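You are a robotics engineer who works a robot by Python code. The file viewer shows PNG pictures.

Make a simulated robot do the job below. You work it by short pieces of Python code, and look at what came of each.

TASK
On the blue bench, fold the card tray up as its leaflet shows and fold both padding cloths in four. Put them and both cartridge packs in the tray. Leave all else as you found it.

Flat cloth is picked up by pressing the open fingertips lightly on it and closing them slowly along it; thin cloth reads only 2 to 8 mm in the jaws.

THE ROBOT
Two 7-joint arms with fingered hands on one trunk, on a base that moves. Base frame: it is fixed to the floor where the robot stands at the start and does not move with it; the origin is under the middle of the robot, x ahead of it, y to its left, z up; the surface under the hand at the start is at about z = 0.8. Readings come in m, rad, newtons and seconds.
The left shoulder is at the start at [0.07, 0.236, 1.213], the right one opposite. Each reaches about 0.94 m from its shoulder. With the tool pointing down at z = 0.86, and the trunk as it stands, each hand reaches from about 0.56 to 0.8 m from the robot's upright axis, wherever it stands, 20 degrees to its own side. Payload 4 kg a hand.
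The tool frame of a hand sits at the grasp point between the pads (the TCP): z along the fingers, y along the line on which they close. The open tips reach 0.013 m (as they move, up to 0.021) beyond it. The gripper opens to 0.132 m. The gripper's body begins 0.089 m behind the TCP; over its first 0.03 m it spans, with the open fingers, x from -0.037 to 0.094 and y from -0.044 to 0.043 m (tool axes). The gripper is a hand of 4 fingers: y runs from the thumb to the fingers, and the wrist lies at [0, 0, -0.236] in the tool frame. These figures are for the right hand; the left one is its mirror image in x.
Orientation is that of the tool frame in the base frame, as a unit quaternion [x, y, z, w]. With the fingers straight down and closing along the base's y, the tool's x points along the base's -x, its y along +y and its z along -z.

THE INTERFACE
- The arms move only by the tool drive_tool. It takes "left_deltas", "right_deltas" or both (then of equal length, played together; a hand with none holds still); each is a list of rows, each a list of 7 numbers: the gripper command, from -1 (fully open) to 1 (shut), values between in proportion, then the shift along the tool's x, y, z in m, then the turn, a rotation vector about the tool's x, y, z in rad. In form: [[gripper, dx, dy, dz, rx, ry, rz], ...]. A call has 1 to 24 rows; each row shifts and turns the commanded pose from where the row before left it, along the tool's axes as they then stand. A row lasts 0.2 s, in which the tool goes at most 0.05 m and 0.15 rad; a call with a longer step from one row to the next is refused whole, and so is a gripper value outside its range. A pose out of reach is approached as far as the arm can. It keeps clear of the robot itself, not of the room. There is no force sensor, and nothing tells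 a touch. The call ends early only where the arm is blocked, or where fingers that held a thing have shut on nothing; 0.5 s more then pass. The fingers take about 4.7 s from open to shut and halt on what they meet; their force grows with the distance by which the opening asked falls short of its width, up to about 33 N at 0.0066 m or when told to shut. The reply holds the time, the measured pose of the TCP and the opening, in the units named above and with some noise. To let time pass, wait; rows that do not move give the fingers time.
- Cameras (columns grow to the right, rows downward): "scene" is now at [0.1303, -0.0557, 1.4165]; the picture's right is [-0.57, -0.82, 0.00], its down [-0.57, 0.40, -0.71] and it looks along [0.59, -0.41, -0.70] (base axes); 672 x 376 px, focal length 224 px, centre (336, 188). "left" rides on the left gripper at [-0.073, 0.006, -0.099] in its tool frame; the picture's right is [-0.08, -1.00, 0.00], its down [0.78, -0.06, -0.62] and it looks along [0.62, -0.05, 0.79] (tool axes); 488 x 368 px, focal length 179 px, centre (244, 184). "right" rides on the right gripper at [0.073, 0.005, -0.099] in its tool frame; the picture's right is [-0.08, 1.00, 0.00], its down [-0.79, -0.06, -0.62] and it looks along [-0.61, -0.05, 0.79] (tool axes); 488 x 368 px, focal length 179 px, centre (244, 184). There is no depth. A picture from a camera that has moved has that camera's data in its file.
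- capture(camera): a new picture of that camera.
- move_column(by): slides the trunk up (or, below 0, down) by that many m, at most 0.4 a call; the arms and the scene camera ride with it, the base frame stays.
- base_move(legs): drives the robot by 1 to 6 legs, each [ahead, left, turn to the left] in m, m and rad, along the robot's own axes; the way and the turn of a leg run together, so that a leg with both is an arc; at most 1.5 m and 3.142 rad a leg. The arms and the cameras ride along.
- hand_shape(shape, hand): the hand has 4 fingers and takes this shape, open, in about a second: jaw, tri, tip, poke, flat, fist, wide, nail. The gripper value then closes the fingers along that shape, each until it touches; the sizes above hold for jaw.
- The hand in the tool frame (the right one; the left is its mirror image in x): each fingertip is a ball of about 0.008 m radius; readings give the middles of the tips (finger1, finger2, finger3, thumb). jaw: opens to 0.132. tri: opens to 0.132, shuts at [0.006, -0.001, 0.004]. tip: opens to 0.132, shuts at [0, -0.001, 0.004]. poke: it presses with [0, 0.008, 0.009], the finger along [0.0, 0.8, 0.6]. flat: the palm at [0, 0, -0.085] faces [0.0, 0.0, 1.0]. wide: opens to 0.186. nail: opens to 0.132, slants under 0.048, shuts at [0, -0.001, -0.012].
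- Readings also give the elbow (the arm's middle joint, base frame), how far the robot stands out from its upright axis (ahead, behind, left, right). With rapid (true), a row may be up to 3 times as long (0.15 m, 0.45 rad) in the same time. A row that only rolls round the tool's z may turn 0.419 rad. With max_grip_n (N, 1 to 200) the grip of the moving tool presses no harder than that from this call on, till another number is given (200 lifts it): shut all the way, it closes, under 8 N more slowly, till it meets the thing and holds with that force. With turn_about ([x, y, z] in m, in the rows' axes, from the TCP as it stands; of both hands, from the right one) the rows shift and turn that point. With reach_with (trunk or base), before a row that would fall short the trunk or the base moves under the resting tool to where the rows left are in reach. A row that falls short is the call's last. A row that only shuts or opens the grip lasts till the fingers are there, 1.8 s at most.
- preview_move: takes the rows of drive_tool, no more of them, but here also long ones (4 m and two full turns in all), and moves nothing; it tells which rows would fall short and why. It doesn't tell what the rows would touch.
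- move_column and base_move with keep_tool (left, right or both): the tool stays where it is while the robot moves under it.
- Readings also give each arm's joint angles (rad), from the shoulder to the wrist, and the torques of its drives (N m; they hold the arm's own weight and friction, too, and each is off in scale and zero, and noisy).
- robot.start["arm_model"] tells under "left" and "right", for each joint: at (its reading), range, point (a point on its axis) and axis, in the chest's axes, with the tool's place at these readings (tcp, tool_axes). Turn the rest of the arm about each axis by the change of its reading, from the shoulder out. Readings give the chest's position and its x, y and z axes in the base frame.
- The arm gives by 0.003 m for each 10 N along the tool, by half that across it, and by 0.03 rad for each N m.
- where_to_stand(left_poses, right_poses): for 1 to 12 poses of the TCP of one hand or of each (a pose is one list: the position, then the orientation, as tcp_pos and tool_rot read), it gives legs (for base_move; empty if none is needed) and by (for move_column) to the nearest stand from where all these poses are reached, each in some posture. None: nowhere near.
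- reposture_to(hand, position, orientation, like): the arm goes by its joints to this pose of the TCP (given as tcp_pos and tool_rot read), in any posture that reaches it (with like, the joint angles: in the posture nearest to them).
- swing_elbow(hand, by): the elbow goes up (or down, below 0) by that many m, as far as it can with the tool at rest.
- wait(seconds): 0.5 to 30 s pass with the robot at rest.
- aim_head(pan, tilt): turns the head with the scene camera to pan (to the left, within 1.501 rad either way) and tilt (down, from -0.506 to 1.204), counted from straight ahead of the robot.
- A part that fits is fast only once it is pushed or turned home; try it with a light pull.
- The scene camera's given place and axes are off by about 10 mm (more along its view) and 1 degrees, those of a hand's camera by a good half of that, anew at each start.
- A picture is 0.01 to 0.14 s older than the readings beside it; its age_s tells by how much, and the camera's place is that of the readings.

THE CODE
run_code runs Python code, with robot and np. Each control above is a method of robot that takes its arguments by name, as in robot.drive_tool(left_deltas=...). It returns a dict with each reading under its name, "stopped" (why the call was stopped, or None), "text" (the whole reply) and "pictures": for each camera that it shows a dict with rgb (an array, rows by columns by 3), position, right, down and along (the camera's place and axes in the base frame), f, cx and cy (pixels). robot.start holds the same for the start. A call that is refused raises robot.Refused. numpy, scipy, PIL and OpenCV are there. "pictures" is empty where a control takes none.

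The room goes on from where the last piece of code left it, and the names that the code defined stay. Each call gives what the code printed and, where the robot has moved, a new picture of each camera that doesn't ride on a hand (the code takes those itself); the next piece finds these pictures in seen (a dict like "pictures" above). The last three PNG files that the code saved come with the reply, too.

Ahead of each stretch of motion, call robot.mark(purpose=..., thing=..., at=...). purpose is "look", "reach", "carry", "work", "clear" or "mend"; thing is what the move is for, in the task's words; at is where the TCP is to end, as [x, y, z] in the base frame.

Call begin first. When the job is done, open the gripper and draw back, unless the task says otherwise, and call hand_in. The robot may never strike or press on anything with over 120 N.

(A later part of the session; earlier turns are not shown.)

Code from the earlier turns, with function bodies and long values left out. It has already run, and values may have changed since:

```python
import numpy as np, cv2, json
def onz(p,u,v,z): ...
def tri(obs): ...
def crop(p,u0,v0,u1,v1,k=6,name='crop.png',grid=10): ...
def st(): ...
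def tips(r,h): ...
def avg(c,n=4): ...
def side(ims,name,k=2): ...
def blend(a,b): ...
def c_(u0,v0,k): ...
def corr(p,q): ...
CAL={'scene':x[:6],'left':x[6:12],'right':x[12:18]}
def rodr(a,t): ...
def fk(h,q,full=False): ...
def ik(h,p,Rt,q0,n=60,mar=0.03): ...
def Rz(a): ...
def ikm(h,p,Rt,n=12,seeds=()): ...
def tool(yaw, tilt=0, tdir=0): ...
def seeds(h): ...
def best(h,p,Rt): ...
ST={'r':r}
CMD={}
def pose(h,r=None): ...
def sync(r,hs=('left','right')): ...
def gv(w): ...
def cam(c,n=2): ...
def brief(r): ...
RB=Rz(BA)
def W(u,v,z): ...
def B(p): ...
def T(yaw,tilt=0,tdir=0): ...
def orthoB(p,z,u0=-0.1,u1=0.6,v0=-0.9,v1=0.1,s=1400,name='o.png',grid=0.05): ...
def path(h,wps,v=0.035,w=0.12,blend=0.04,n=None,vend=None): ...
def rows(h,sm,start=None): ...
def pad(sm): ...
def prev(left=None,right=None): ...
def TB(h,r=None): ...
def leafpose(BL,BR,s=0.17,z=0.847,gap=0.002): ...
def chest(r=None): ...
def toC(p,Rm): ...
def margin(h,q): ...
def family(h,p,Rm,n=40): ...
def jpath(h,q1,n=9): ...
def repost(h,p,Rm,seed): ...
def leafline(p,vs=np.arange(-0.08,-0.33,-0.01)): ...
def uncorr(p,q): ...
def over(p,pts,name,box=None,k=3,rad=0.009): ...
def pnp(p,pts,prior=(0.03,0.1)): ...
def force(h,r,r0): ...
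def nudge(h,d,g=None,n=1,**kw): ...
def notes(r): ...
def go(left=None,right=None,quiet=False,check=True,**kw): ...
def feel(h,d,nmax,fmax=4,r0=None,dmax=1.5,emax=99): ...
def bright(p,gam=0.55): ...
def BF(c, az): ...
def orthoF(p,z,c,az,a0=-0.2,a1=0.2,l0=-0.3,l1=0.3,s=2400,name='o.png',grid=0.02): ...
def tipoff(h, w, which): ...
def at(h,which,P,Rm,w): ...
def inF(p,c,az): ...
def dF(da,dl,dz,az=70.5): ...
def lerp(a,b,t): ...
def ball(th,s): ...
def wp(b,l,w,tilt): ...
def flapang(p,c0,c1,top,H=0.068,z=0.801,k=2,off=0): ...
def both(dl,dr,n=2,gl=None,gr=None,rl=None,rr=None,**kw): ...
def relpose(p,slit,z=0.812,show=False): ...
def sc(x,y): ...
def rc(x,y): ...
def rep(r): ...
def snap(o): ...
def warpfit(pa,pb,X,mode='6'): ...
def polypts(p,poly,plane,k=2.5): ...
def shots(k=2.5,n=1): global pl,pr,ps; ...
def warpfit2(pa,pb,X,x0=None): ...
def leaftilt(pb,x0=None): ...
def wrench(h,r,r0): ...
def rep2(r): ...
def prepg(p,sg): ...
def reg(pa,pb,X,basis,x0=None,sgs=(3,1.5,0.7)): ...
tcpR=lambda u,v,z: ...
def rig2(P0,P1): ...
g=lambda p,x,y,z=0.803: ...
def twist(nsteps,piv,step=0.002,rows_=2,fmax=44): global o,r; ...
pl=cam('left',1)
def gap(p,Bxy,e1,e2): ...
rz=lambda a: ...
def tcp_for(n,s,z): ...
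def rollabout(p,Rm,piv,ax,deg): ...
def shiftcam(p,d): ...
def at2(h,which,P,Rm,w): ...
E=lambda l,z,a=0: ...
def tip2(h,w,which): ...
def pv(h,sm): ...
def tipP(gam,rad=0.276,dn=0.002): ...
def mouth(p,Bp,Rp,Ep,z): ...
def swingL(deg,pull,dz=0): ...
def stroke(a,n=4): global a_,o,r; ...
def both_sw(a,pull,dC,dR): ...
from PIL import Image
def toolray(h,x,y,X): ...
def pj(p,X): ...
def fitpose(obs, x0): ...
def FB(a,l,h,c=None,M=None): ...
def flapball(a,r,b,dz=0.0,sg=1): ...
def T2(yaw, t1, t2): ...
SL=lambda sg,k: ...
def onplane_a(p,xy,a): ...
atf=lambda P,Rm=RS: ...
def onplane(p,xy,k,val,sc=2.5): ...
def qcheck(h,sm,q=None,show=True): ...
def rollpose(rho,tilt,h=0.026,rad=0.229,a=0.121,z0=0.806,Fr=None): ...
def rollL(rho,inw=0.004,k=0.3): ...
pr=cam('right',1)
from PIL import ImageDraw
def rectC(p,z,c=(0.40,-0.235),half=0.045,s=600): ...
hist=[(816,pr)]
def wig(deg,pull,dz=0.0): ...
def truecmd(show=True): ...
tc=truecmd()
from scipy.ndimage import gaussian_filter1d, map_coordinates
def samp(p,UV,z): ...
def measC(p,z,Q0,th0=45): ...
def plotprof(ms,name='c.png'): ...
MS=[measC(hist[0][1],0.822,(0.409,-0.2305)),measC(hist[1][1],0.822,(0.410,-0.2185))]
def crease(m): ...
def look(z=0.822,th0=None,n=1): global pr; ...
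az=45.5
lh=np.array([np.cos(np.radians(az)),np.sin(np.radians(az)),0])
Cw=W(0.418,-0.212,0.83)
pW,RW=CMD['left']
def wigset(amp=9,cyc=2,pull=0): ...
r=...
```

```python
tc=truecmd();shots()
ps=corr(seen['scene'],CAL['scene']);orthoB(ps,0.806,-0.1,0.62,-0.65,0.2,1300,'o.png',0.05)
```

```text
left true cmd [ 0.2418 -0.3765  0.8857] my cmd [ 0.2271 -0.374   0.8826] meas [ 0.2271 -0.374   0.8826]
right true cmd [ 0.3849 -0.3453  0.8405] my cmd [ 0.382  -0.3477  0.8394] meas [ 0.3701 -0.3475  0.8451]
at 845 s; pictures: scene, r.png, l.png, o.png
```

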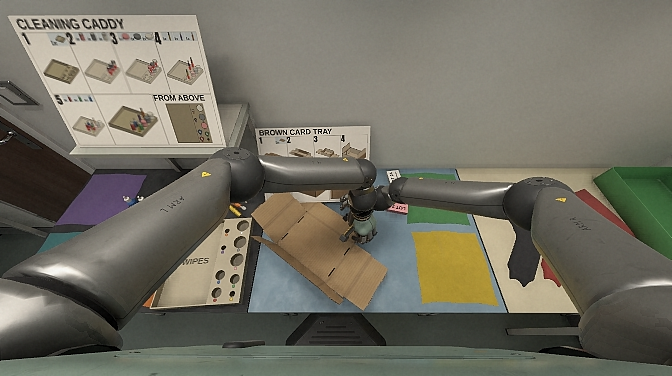

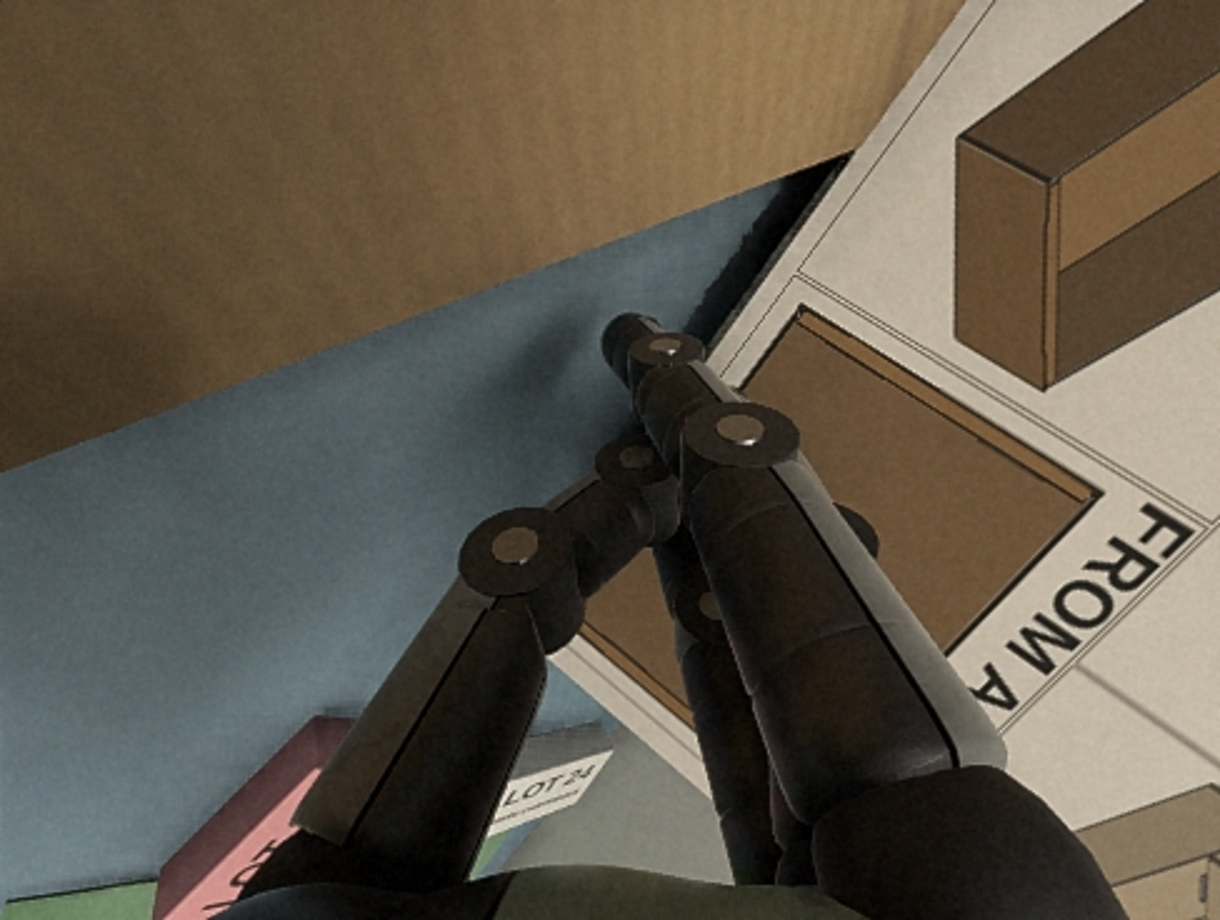

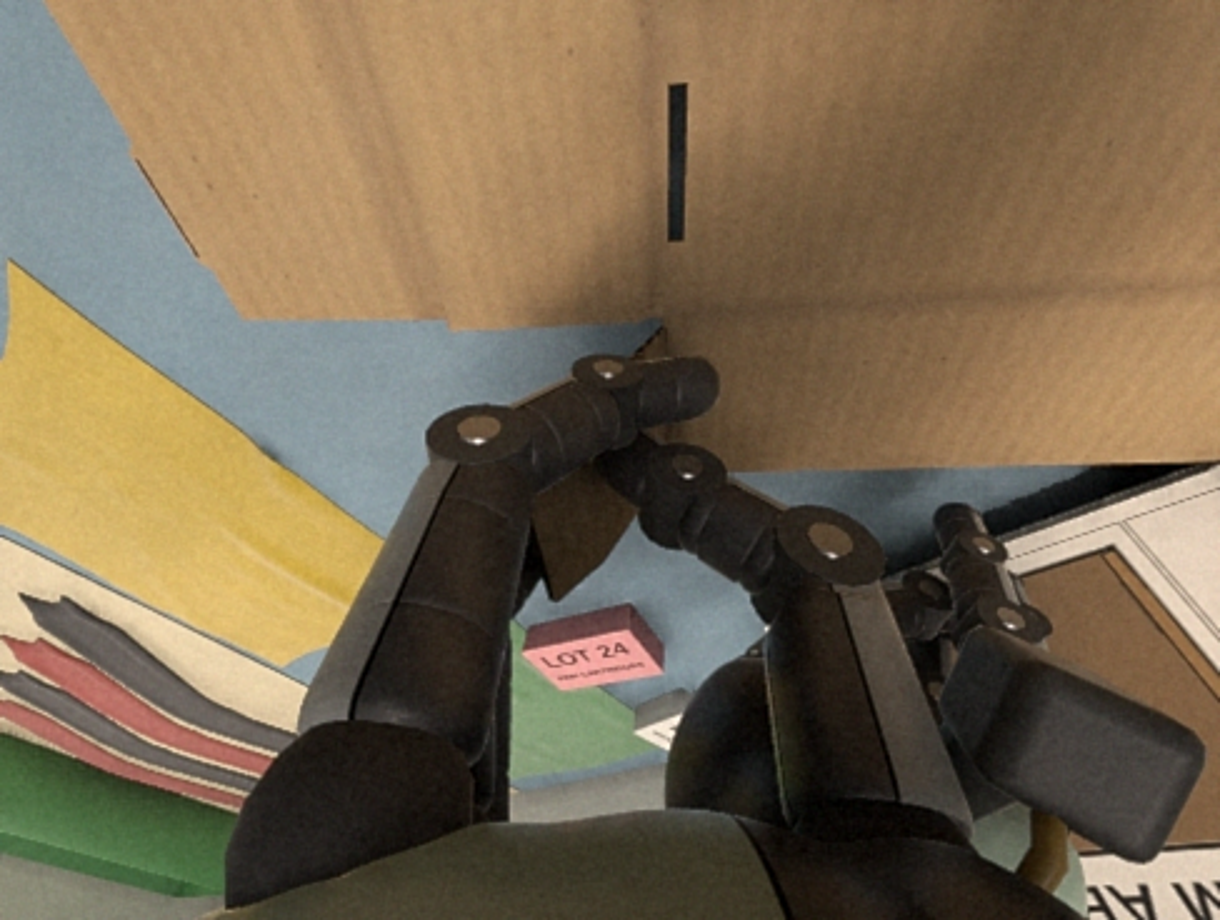

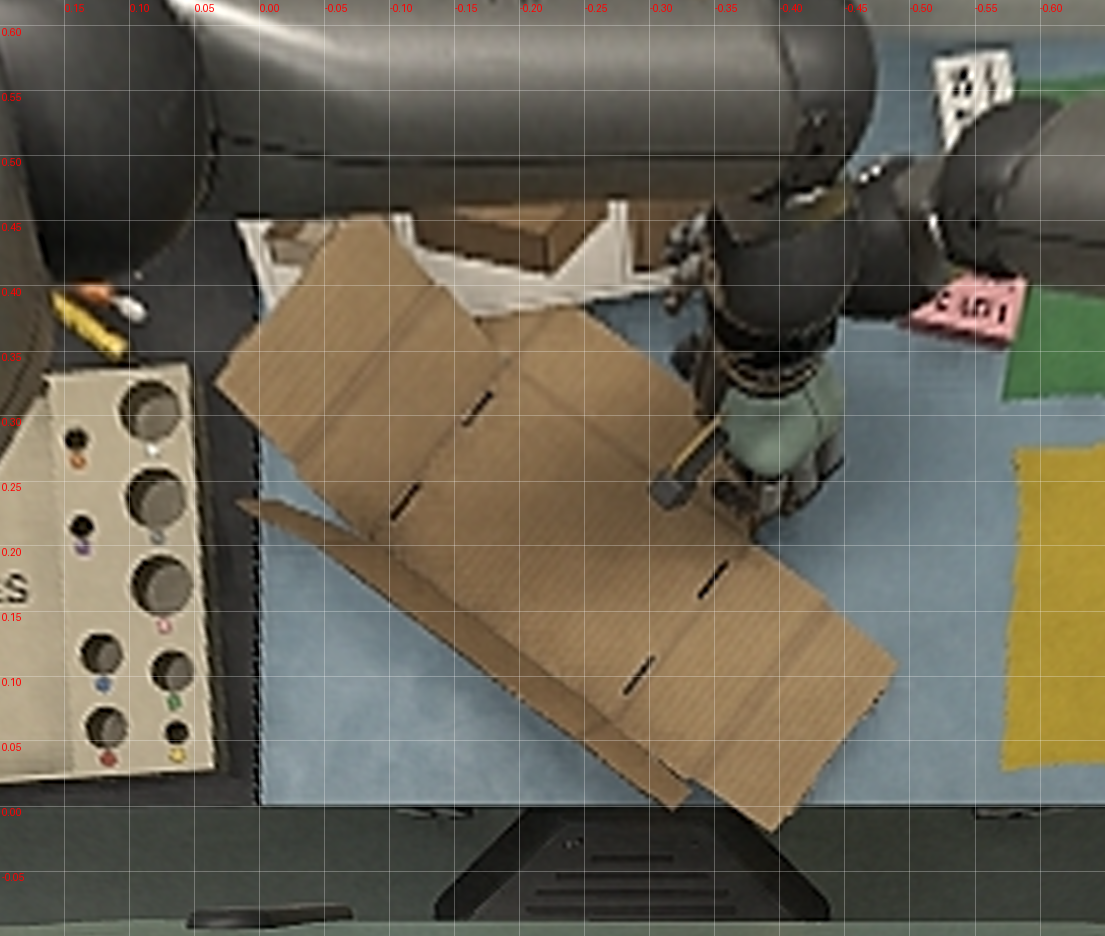

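```python
r=robot.wait(seconds=0.5);ST['r']=r
tc=truecmd()
for h in tc: CMD[h]=(tc[h],pose(h)[1])
rep(r)
MS[-1]['Q']=g(pr,853,152,0.822)[:2];m=look(th0=33)
Cb=np.r_[m['Q']+[0.008,0.012],0];dv=B(CMD['left'][0])-Cb;dv[2]=0;dv/=np.linalg.norm(dv);print(dv)
for k in range(3):
    r=both(tuple(0.005*dv+[0,0,-0.003]),None,n=1,check=False);o=rep(r)
    if -(RB.T@(pose('left')[0]-CMD['left'][0]))@dv>0.0065:break
m=look()
r=robot.wait(seconds=15);ST['r']=r;rep(r);m=look()
plotprof(MS[-4:]);shots()
```

```text
left true cmd [ 0.2417 -0.3768  0.8847] my cmd [ 0.2271 -0.374   0.8826] meas [ 0.2418 -0.3751  0.8813]
right true cmd [ 0.3821 -0.3471  0.8394] my cmd [ 0.382  -0.3477  0.8394] meas [ 0.3753 -0.3428  0.8461]
l at [ 0.2418 -0.3751  0.8813] err [ 0.1  1.6 -3.4] F [ 0.7 -0.1 -8. ] tip 18.7 | r at [ 0.3753 -0.3428  0.8461] err [-6.8  4.3  6.7] F [-11.8   3.3  17.1] tip 5.6 |  None
Q [ 0.4082 -0.2258] th 36.1 div 35.1 QC 13.4 d 7.9 c0 45.9
[-0.7309 -0.6825  0.    ]
l at [ 0.2409 -0.3786  0.879 ] err [ 2.9  1.6 -2.7] F [ 4.1  0.2 -8.4] tip 18.7 | r at [ 0.3774 -0.3424  0.8462] err [-4.7  4.7  6.8] F [-9.2  4.  16.8] tip 3.0 |  None
l at [ 0.2386 -0.3831  0.8764] err [ 4.2  0.6 -2.3] F [ 5.7 -1.9 -8.5] tip 18.7 | r at [ 0.3797 -0.3449  0.8452] err [-2.4  2.3  5.8] F [-6.4  1.3 15.3] tip 3.4 |  None
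l at [ 0.2363 -0.3855  0.8739] err [ 5.6  1.6 -1.8] F [ 6.9  0.7 -6. ] tip 18.7 | r at [ 0.3791 -0.3467  0.8433] err [-3.   0.5  3.9] F [-5.  -0.5 10.2] tip 4.6 |  None
Q [ 0.4029 -0.2392] th 37.2 div 34.6 QC 11.8 d 7.1 c0 44.0
l at [ 0.2353 -0.3852  0.8736] err [ 4.6  1.8 -2.1] F [ 5.5  1.8 -5.4] tip 18.7 | r at [ 0.3781 -0.3477  0.8423] err [-3.9 -0.6  2.9] F [-5.5 -2.1  9.6] tip 3.5 |  None
Q [ 0.4035 -0.2404] th 37.4 div 34.5 QC 11.8 d 7.2 c0 43.9
at 865 s; pictures: scene, c.png, r.png, l.png
```

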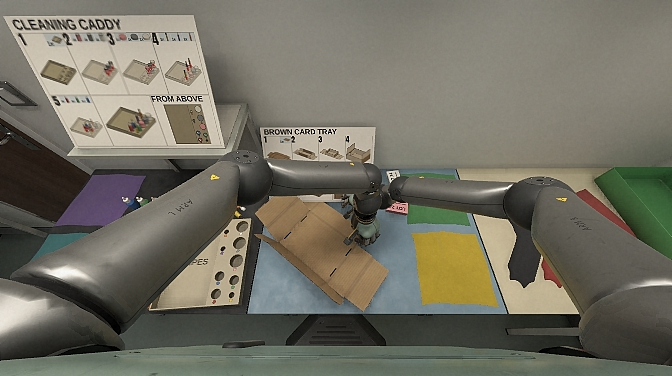

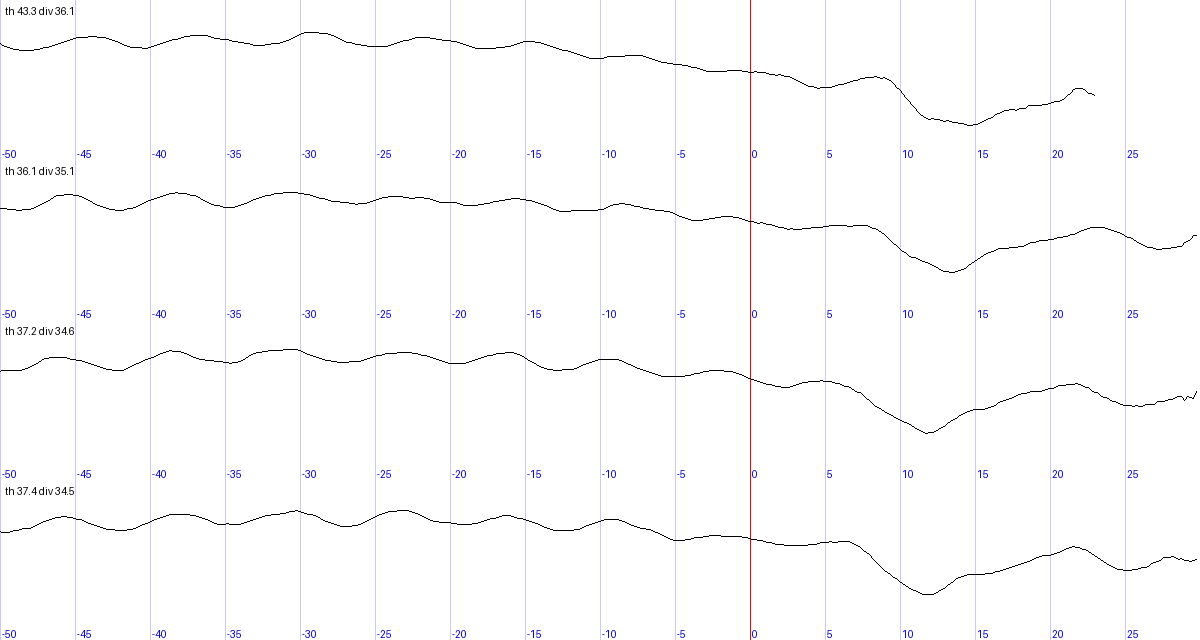

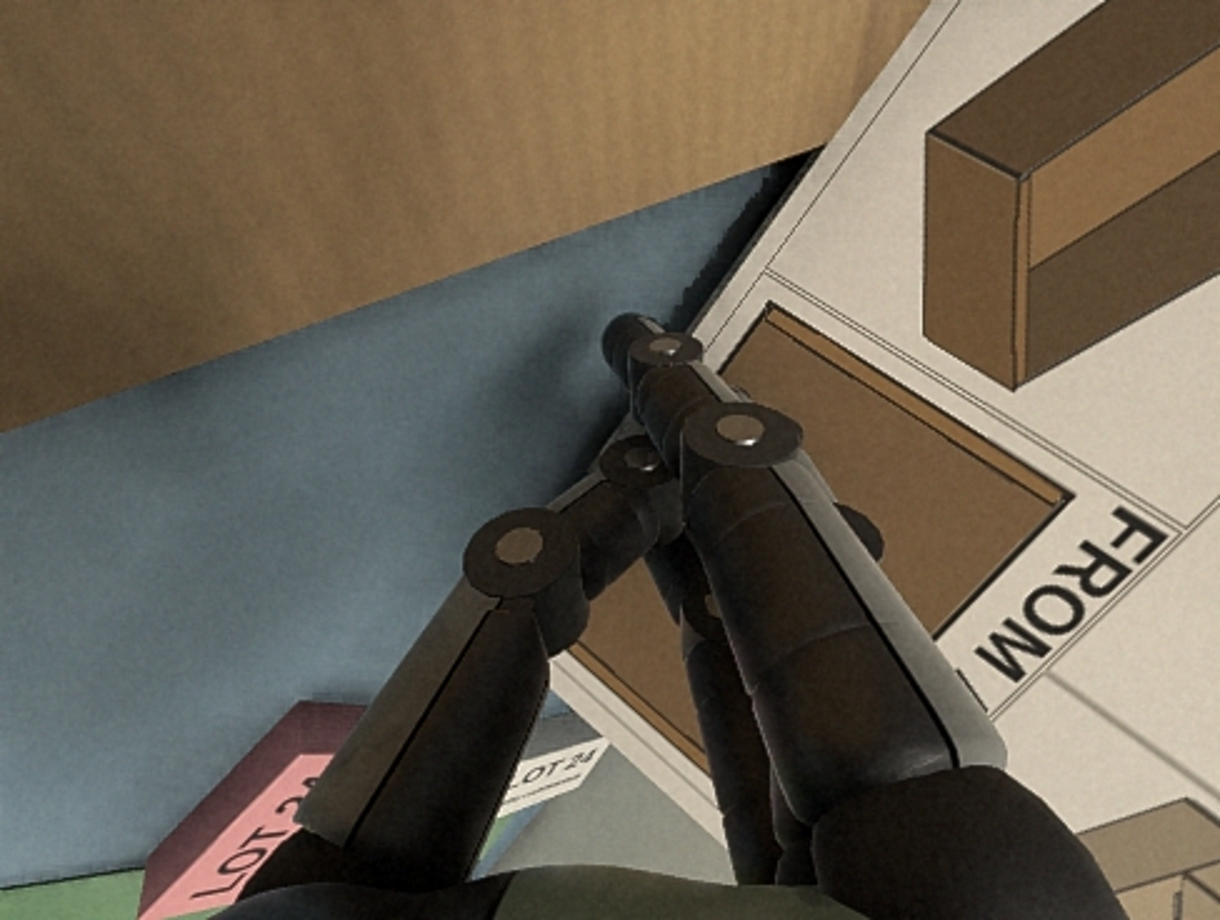

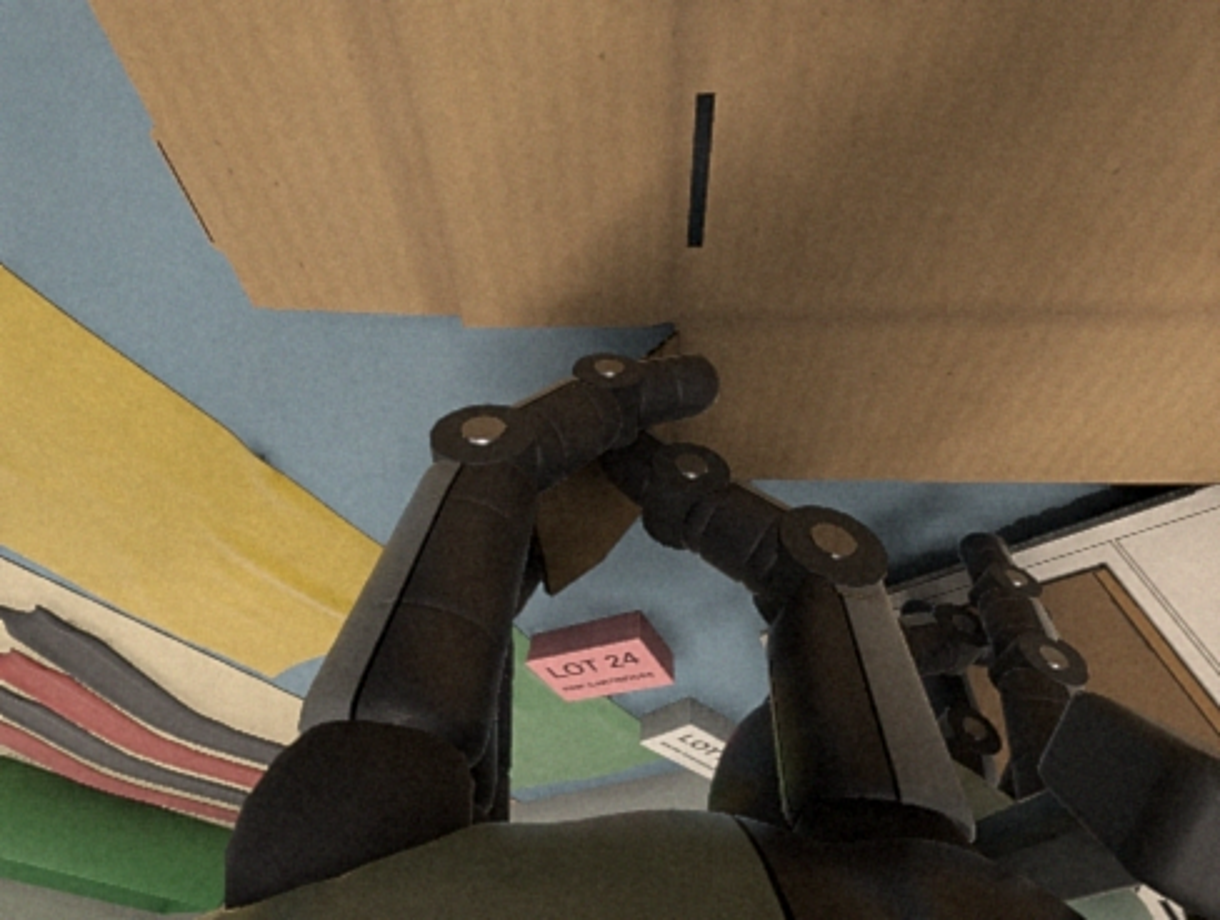

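```python
def setpiv():
    global Cw,pW,RW,lh
    m=MS[-1];Cw=W(m['Q'][0]+0.005,m['Q'][1]+0.008,0.83);pW,RW=CMD['left'];d=B(Cw)-B(pW);d[2]=0;lh=d/np.linalg.norm(d)
setpiv()
robot.mark(purpose='mend',thing='card tray blank: walk the caught corner out',at=list(map(float,wig(-14,0.003,-0.026)[0])))
pR,RR=CMD['right']
L=[wig(0,0.002,-0.012),wig(-1,0.003,-0.024)]+[wig(-a,0.003,-0.026) for a in np.linspace(3,15,9)]
Rr=[(pR+RB@np.array([0.001,0,-0.005]),RR,-1.0),(pR+RB@np.array([0.002,0,-0.012]),RR,-1.0)]
r=go(left=L,right=Rr,quiet=True,check=False);rep(r)
pr=cam('right',1);shots()
try: m=look(0.809,th0=51)
except Exception as e: print(e)
plotprof(MS[-3:])
```

```text
l at [ 0.2037 -0.3394  0.8514] err [ 9.6 -2.4  1.7] F [14.5 -5.1 -3.9] tip 18.7 | r at [ 0.372  -0.341   0.8301] err [-12.1   6.2   2.7] F [-20.5   3.9  16.8] tip 3.5 |  None
Q [ 0.4015 -0.2401] th 57.9 div 15.0 QC 2.2 d 1.9 c0 16.2
at 869 s; pictures: scene, r.png, l.png, c.png
```

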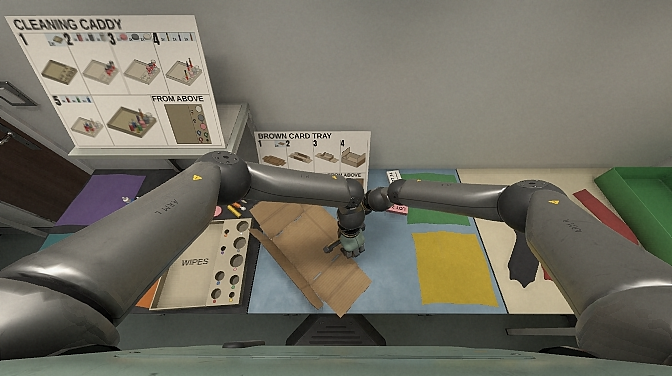

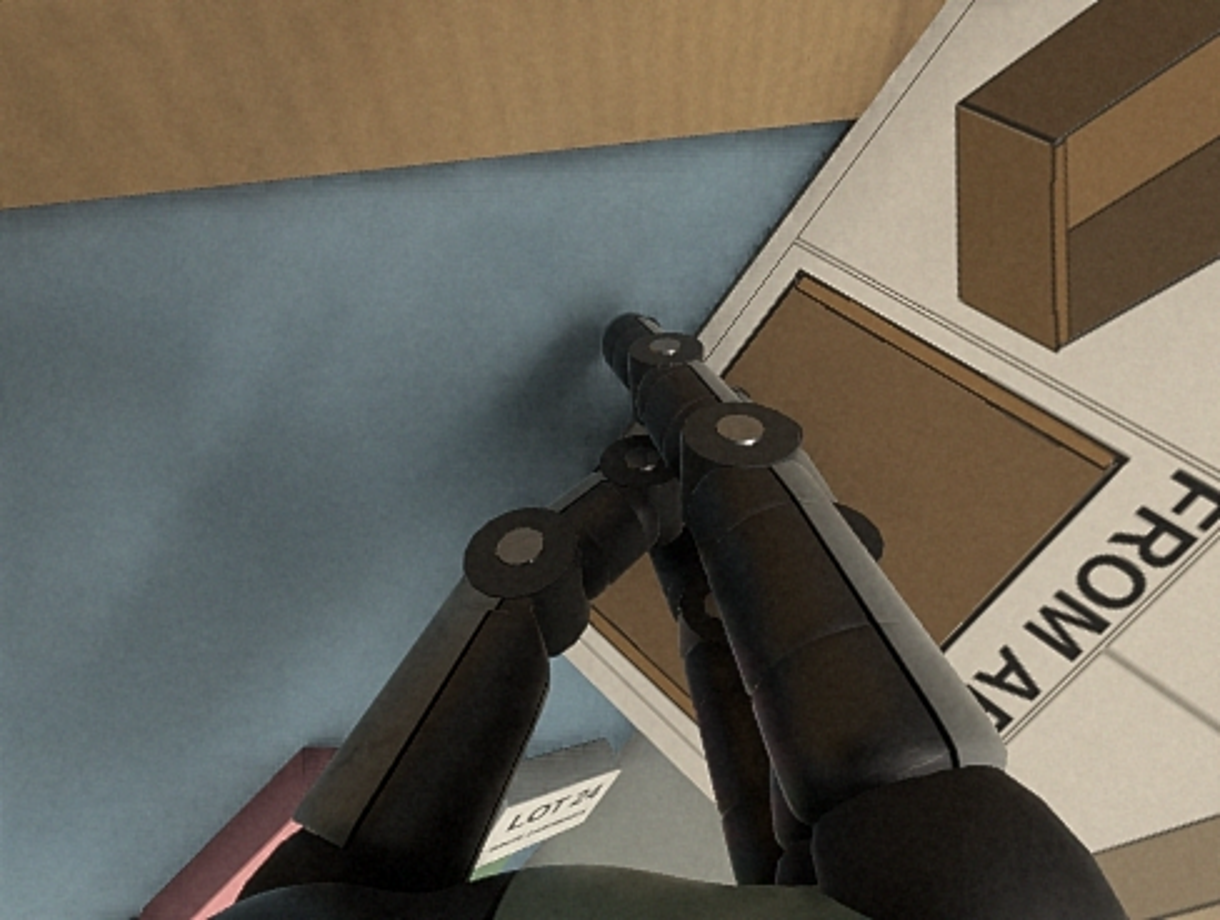

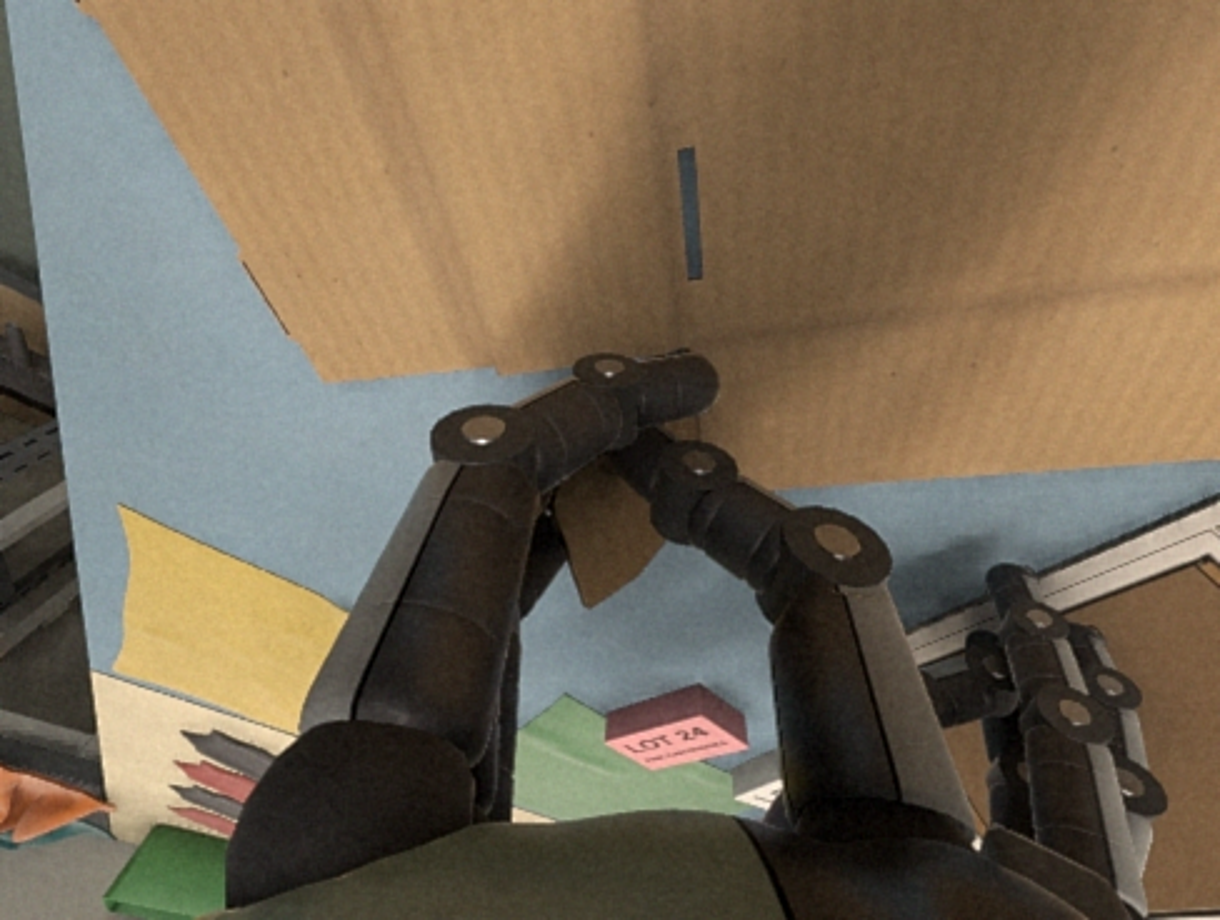

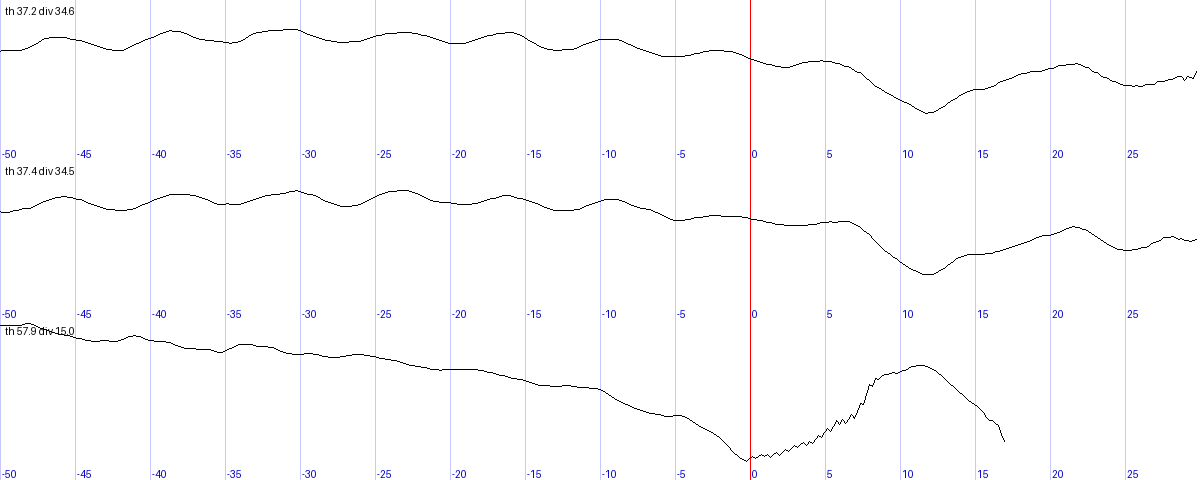

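```python
MS.pop()
def findQ(p):
    im=p['rgb'].astype(float);card=(im[...,0]-im[...,2]>28)&(im[...,0]>70);best=None
    # lower boundary of the card region in the upper part of the picture
    xs=np.arange(150,300);ys=np.array([np.argmin(card[:200,x]) for x in xs]);ok=ys>3;k=np.polyfit(xs[ok],ys[ok],1)
    for x in range(270,420):
        y=int(np.polyval(k,x))-2
        if im[max(y,0),x].min()>125:return x-1,np.polyval(k,x)
def look(z=0.822,th0=None,p=None):
    global pr
    pr=p or cam('right',1);x,y=findQ(pr);Q0=B(onz(pr,x,y,z))[:2]
    m=measC(pr,z,Q0,th0 or MS[-1]['th']);m=measC(pr,z,m['Q'],m['th']);MS.append(m);c=crease(m);m['d']=c*np.sin(np.radians(m['th']))
    print('Q',np.round(m['Q'],4),'th %.1f div %.1f QC %.1f d %.1f c0 %.1f'%(m['th'],m['div']*1e3,c*1e3,m['d']*1e3,(m['div']+c*np.cos(np.radians(m['th'])))*1e3));return m
print(findQ(pr));m=look(0.807,50,pr);plotprof(MS[-3:])
rectC(pr,0.807,(0.39,-0.23)).save('c2.png')
```

```text
(346, np.float64(44.394804509830045))
Q [ 0.4045 -0.219 ] th 44.6 div 34.9 QC 9.8 d 6.9 c0 41.9
at 869 s; pictures: c.png, c2.png
```

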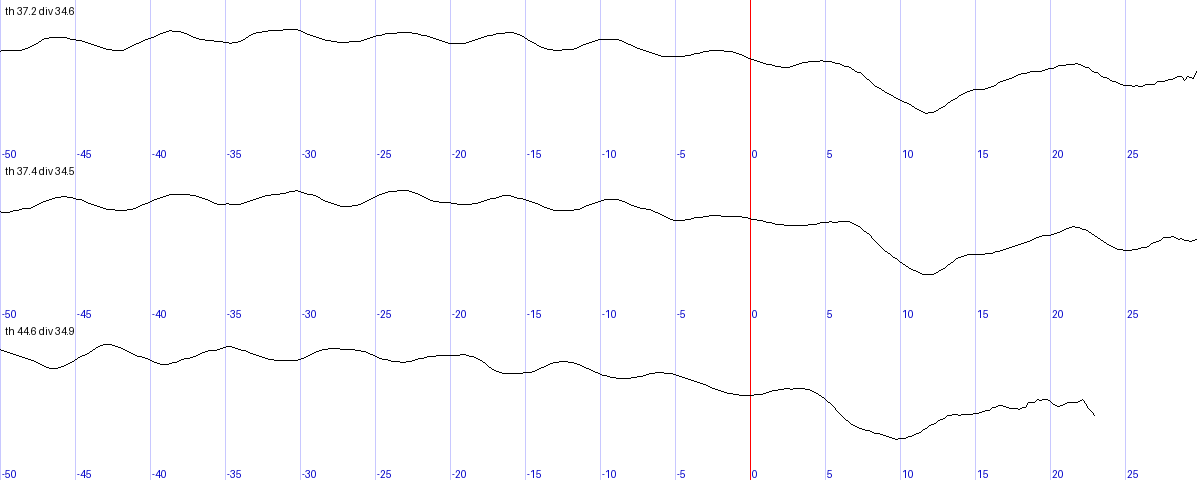

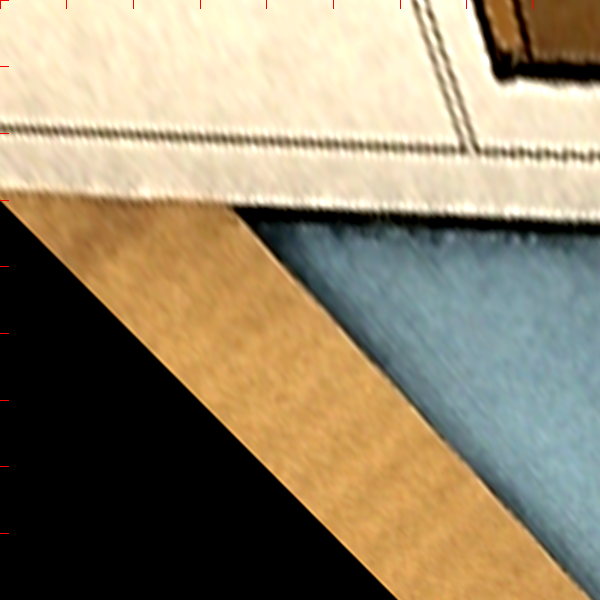

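```python
setpiv();pR,RR=CMD['right']
L=[wig(1,-0.002,0.011),wig(2,-0.003,0.022)]+[wig(a,-0.003,0.026) for a in np.linspace(3.5,14,10)]
Rr=[(pR+RB@np.array([-0.001,0.002,0.001]),RR,-1.0),(pR+RB@np.array([-0.002,0.003,0.003]),RR,-1.0)]
r=go(left=L,right=Rr,quiet=True,check=False);rep(r)
m=look(0.816,36);plotprof(MS[-3:]);shots()
```

```text
l at [ 0.2265 -0.3816  0.8735] err [-6.6  1.7 -2.2] F [-10.8   4.5  -3. ] tip 18.7 | r at [ 0.3746 -0.3453  0.8343] err [-7.5 -1.1  3.9] F [-13.4  -5.1  15.1] tip 5.2 |  None
Q [ 0.388  -0.2414] th 37.9 div 34.6 QC 11.8 d 7.2 c0 43.9
at 874 s; pictures: scene, c.png, r.png, l.png
```

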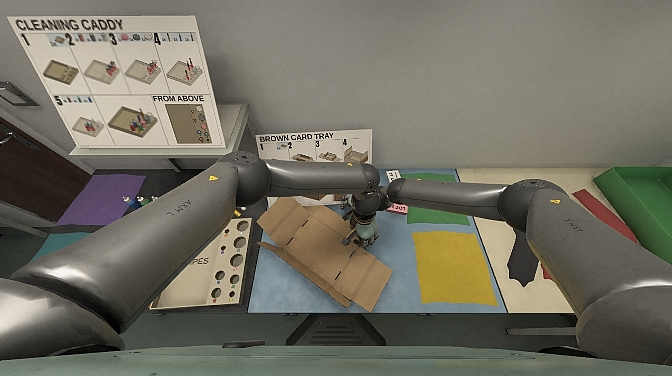

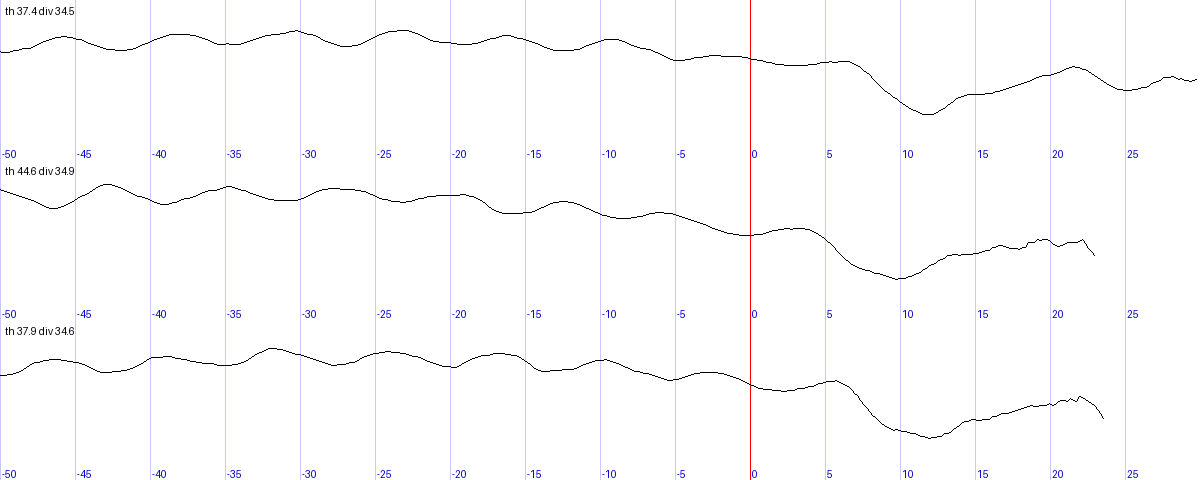

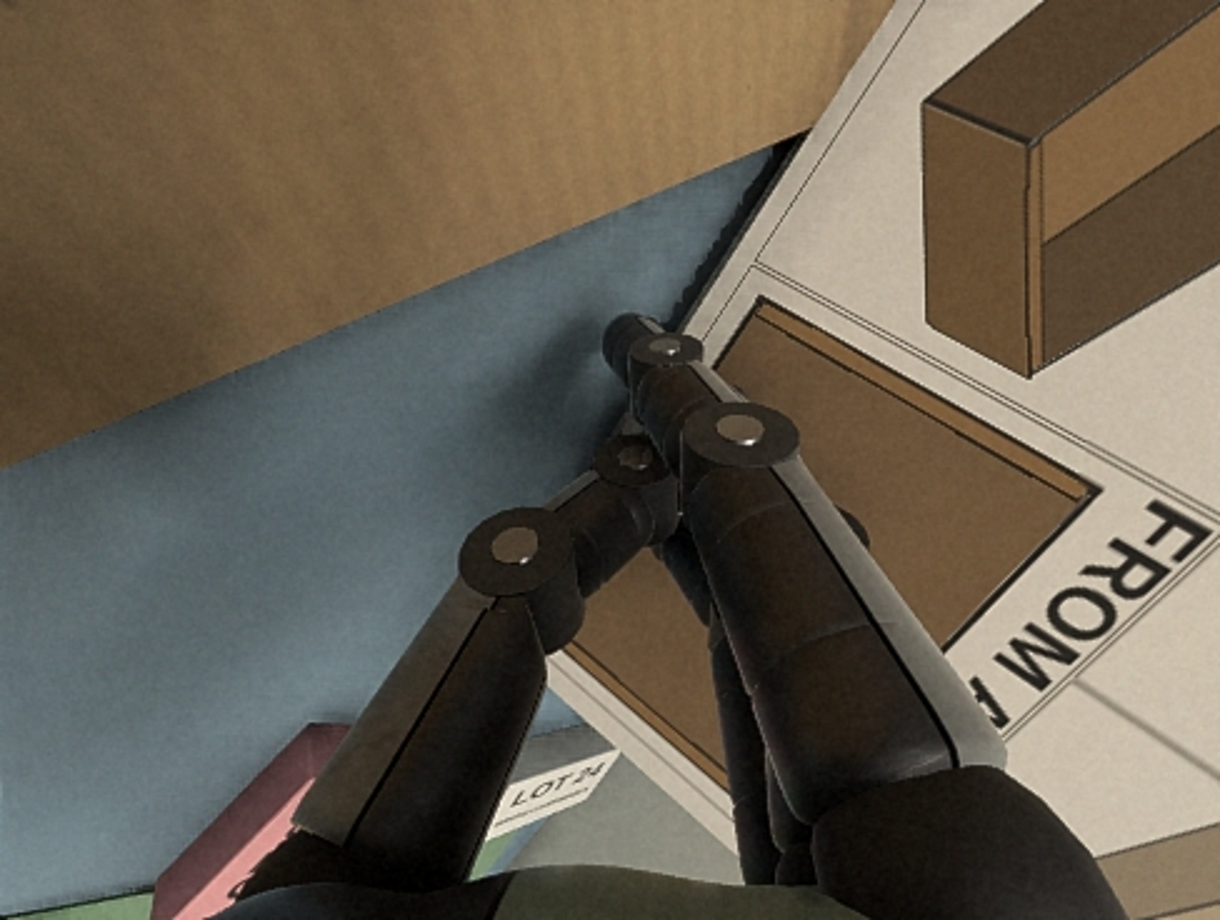

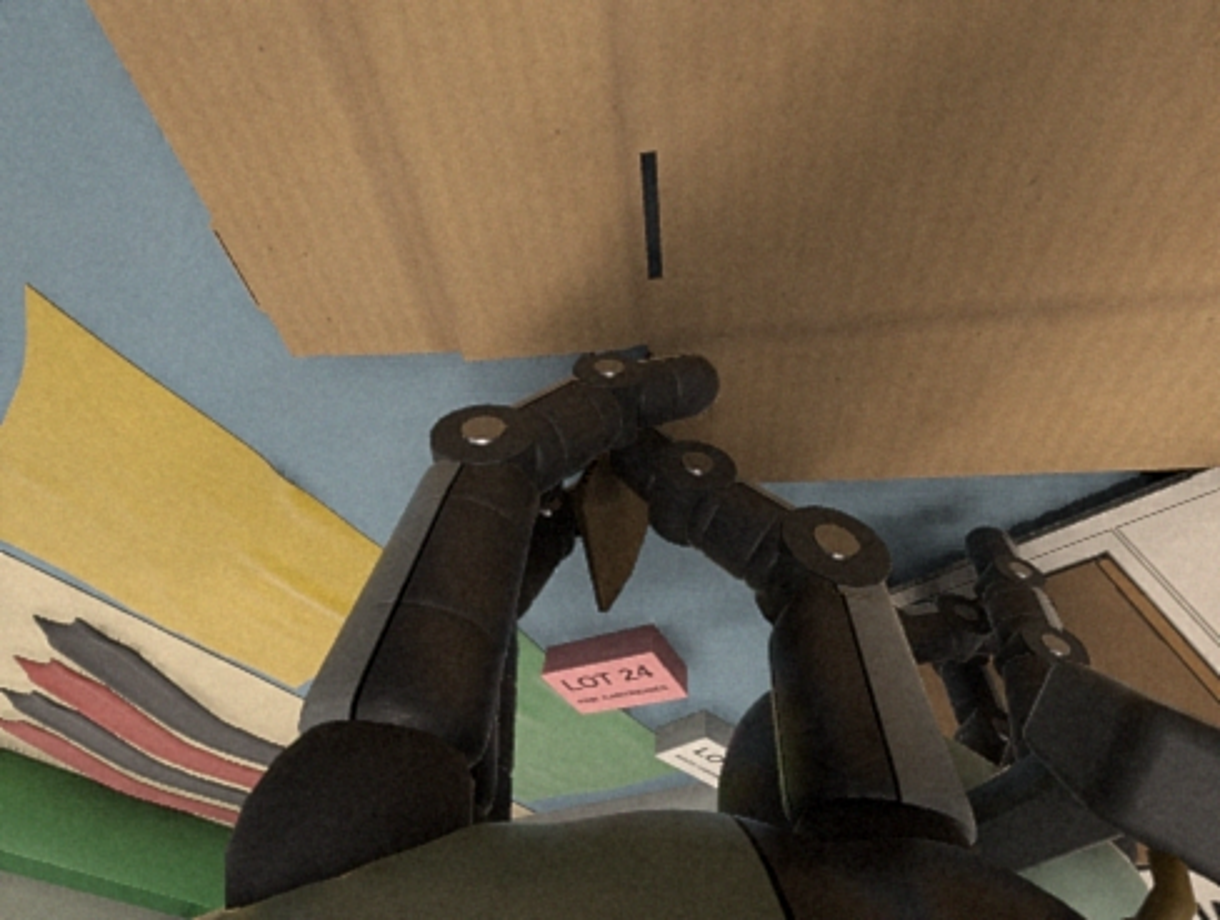

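```python
P=W(0.235,-0.345,0.855)
for nm,Rm in [('fingers below',T(38-180,50,38)),('fingers below, z az 10',T(10-180,50,10)),('thumb below',T(38,50,38)),('thumb below az 10',T(10,50,10))]:
    print(nm);o=family('left',P,Rm,25)
print('right, far edge, thumb below');o=family('right',W(0.26,-0.33,0.85),T(125,58,125),25)
print('right, end, thumb below');o=family('right',P,T(38,58,38),25)
print(np.round(ST['r']['left_joint angles'],2),np.round(ST['r']['right_joint angles'],2))
```

```text
fingers below
   [ 0.41 -0.37 -1.83  0.61  1.21 -1.47 -1.99] m 0.03 elbow B [-0.01 -0.2   1.17]
   [ 0.55 -0.23 -1.92  0.9   0.71 -1.67 -1.46] m 0.17 elbow B [ 0.03 -0.16  1.17]
   [ 0.59 -0.19 -1.85  0.99  0.31 -1.7  -1.11] m 0.21 elbow B [ 0.05 -0.14  1.17]
   [ 0.6  -0.19 -1.74  1.   -0.24 -1.7  -0.67] m 0.22 elbow B [ 0.05 -0.14  1.18]
   [ 0.6  -0.21 -1.69  0.96 -0.49 -1.69 -0.46] m 0.19 elbow B [ 0.05 -0.15  1.18]
   [ 0.65 -0.37 -1.7   0.7  -1.11 -1.56  0.13] m 0.03 elbow B [ 0.05 -0.2   1.21]
fingers below, z az 10
   [ 0.06 -0.13 -1.27  1.15  1.22 -0.65 -2.79] m 0.21 elbow B [-0.1  -0.12  1.12]
   [-0.09 -0.22 -1.    1.19  1.11 -0.42 -2.97] m 0.03 elbow B [-0.14 -0.15  1.12]
   [ 0.37 -0.05 -1.78  1.12  1.28 -1.11 -2.41] m 0.18 elbow B [-0.01 -0.1   1.13]
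   [ 0.56 -0.04 -2.05  1.18  1.13 -1.36 -2.06] m 0.34 elbow B [ 0.04 -0.09  1.16]
   [ 0.71 -0.01 -2.14  1.3   0.65 -1.49 -1.52] m 0.39 elbow B [ 0.08 -0.08  1.18]
   [ 0.76  0.   -2.12  1.35  0.31 -1.51 -1.2 ] m 0.40 elbow B [ 0.1  -0.08  1.2 ]
   [ 0.82 -0.07 -2.03  1.3  -0.68 -1.49 -0.32] m 0.33 elbow B [ 0.11 -0.1   1.21]
   [ 0.84 -0.16 -2.07  1.22 -0.99 -1.42  0.01] m 0.24 elbow B [ 0.11 -0.13  1.22]
   [ 0.9  -0.28 -2.21  1.15 -1.22 -1.27  0.35] m 0.12 elbow B [ 0.11 -0.17  1.24]
thumb below
   [ 0.41 -0.37 -1.83  0.61  1.21 -1.47  1.15] m 0.03 elbow B [-0.01 -0.2   1.17]
   [ 0.52 -0.27 -1.93  0.82  0.92 -1.64  1.49] m 0.13 elbow B [ 0.02 -0.17  1.17]
   [ 0.6  -0.18 -1.77  1.01 -0.09 -1.7   2.35] m 0.22 elbow B [ 0.05 -0.14  1.18]
   [ 0.6  -0.22 -1.68  0.95 -0.55 -1.69  2.74] m 0.18 elbow B [ 0.05 -0.16  1.18]
   [ 0.61 -0.27 -1.65  0.86 -0.81 -1.66  2.96] m 0.04 elbow B [ 0.05 -0.17  1.19]
thumb below az 10
   [ 0.11 -0.11 -1.35  1.14  1.24 -0.73  0.41] m 0.22 elbow B [-0.09 -0.12  1.12]
   [ 0.3  -0.06 -1.67  1.12  1.29 -1.02  0.64] m 0.18 elbow B [-0.03 -0.1   1.13]
   [-0.22 -0.34 -0.75  1.23  0.97 -0.22 -0.02] m 0.06 elbow B [-0.18 -0.18  1.14]
   [ 0.49 -0.04 -1.96  1.15  1.21 -1.28  0.93] m 0.25 elbow B [ 0.02 -0.09  1.15]
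   [ 0.68 -0.02 -2.14  1.28  0.78 -1.47  1.49] m 0.39 elbow B [ 0.07 -0.08  1.18]
   [ 0.77  0.   -2.1   1.36  0.13 -1.52  2.1 ] m 0.40 elbow B [ 0.1  -0.08  1.2 ]
   [ 0.8  -0.01 -2.06  1.35 -0.21 -1.51  2.4 ] m 0.39 elbow B [ 0.11 -0.08  1.21]
   [ 0.83 -0.1  -2.04  1.27 -0.81 -1.47  2.95] m 0.05 elbow B [ 0.11 -0.11  1.22]
   [ 0.87 -0.21 -2.12  1.19 -1.11 -1.37 -2.97] m 0.03 elbow B [ 0.11 -0.15  1.23]
   [ 0.95 -0.37 -2.35  1.13 -1.28 -1.14 -2.62] m 0.03 elbow B [ 0.11 -0.2   1.26]
right, far edge, thumb below
   [ 0.63 -0.2   0.76  0.46 -0.04 -1.76 -2.44] m 0.20 elbow B [ 0.09 -0.47  1.19]
   [ 0.68 -0.19  0.7   0.39  0.31 -1.73 -2.75] m 0.21 elbow B [ 0.1  -0.47  1.21]
   [ 0.71 -0.07  0.79  0.18 -0.47 -1.63 -2.06] m 0.15 elbow B [ 0.11 -0.52  1.21]
   [ 0.84  0.06 -2.44  0.18  0.46  1.43  1.07] m 0.13 elbow B [ 0.11 -0.52  1.21]
   [ 0.91  0.   -2.3   0.2  -0.46  1.42  0.25] m 0.17 elbow B [ 0.13 -0.5   1.23]
   [ 0.93  0.11 -2.46  0.37  0.34  1.34  0.96] m 0.11 elbow B [ 0.13 -0.54  1.23]
right, end, thumb below
   [-0.39  0.08 -0.12  1.63 -0.47 -0.25 -0.15] m 0.48 elbow B [-0.24 -0.54  1.13]
   [-0.38 -0.25  0.25  1.6  -0.76 -0.4  -0.44] m 0.15 elbow B [-0.23 -0.44  1.13]
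   [-0.29  0.38 -0.49  1.65 -0.16 -0.18  0.14] m 0.78 elbow B [-0.2  -0.63  1.14]
   [-0.35 -0.35  0.39  1.59 -0.85 -0.46 -0.54] m 0.05 elbow B [-0.22 -0.41  1.14]
   [-0.27  0.41 -0.55  1.65 -0.12 -0.17  0.18] m 0.82 elbow B [-0.19 -0.65  1.14]
   [-0.34 -0.37  0.4   1.58 -0.86 -0.47 -0.55] m 0.03 elbow B [-0.22 -0.41  1.14]
   [-0.2   0.5  -0.7   1.65 -0.01 -0.17  0.28] m 0.86 elbow B [-0.17 -0.67  1.15]
   [-0.    0.64 -1.05  1.65  0.22 -0.18  0.48] m 0.87 elbow B [-0.12 -0.71  1.16]
   [ 0.32  0.72 -1.54  1.63  0.47 -0.25  0.72] m 0.88 elbow B [-0.04 -0.73  1.19]
   [ 0.78  0.6  -2.26  1.59  0.8  -0.43  1.06] m 0.30 elbow B [ 0.07 -0.7   1.23]
[ 1.13 -0.12 -1.88  1.09 -1.12 -0.16  0.41] [ 0.97  0.47 -1.82  1.28 -0.34 -0.3   1.35]
at 874 s; pictures: none, as the robot has not moved
```

```python
E0=g(pl,649,347,0.819);S0=g(pl,648,153,0.819);S1=g(pl,655,278,0.819);Qp=MS[-1]['Q'];print(E0,S0,S1)
az=np.degrees(np.arctan2(*(S1-S0)[1::-1]))+90;print('az',az)
lh=np.array([np.cos(np.radians(az)),np.sin(np.radians(az)),0]);ah=np.array([lh[1],-lh[0],0])
Pe=E0+0.040*ah;Pe[2]=0;p,Rm=CMD['left'];RE=T(az-184)
L=path('left',[(p+RB@np.array([-0.004,-0.004,-0.004]),Rm,gv(0.022)),(W(*(Pe-0.013*lh+[0,0,0.85])),RE,gv(0.034)),(W(*(Pe-0.007*lh+[0.002,-0.002,0.831])),RE,gv(0.026)),(W(*(Pe-0.003*lh+[0.002,-0.002,0.831])),RE,1.0)],v=0.02,blend=0.004)
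r=go(left=L,quiet=True);rl0=r;rep(r);print(r['left_fingertips'],r['left_gripper_width']);shots()
```

```text
[ 0.2209 -0.3732  0.819 ] [ 0.1756 -0.3368  0.819 ] [ 0.2036 -0.3566  0.819 ]
az 54.67507693052585
Traceback (most recent call last):
  File "code212", line 7, in <module>
    r=go(left=L,quiet=True);rl0=r;rep(r);print(r['left_fingertips'],r['left_gripper_width']);shots()
  File "code30", line 9, in go
    raise RuntimeError('preview: '+pv['text'])
RuntimeError: preview: left hand would fall short: row 6, 7, 8, 9 (row 6: the arm would meet the other arm; short by 0.01 m and 0.035 rad; the last pose is in reach with the trunk moved by -0.3 m; with reach_with the robot looks for a place from which the rows are in reach)
left fingertips at the last pose, as now bent (base frame): [[0.408, -0.205, 0.833], [0.406, -0.237, 0.824], [0.425, -0.251, 0.824], [0.416, -0.228, 0.831]]
at 876 s; pictures: scene
```

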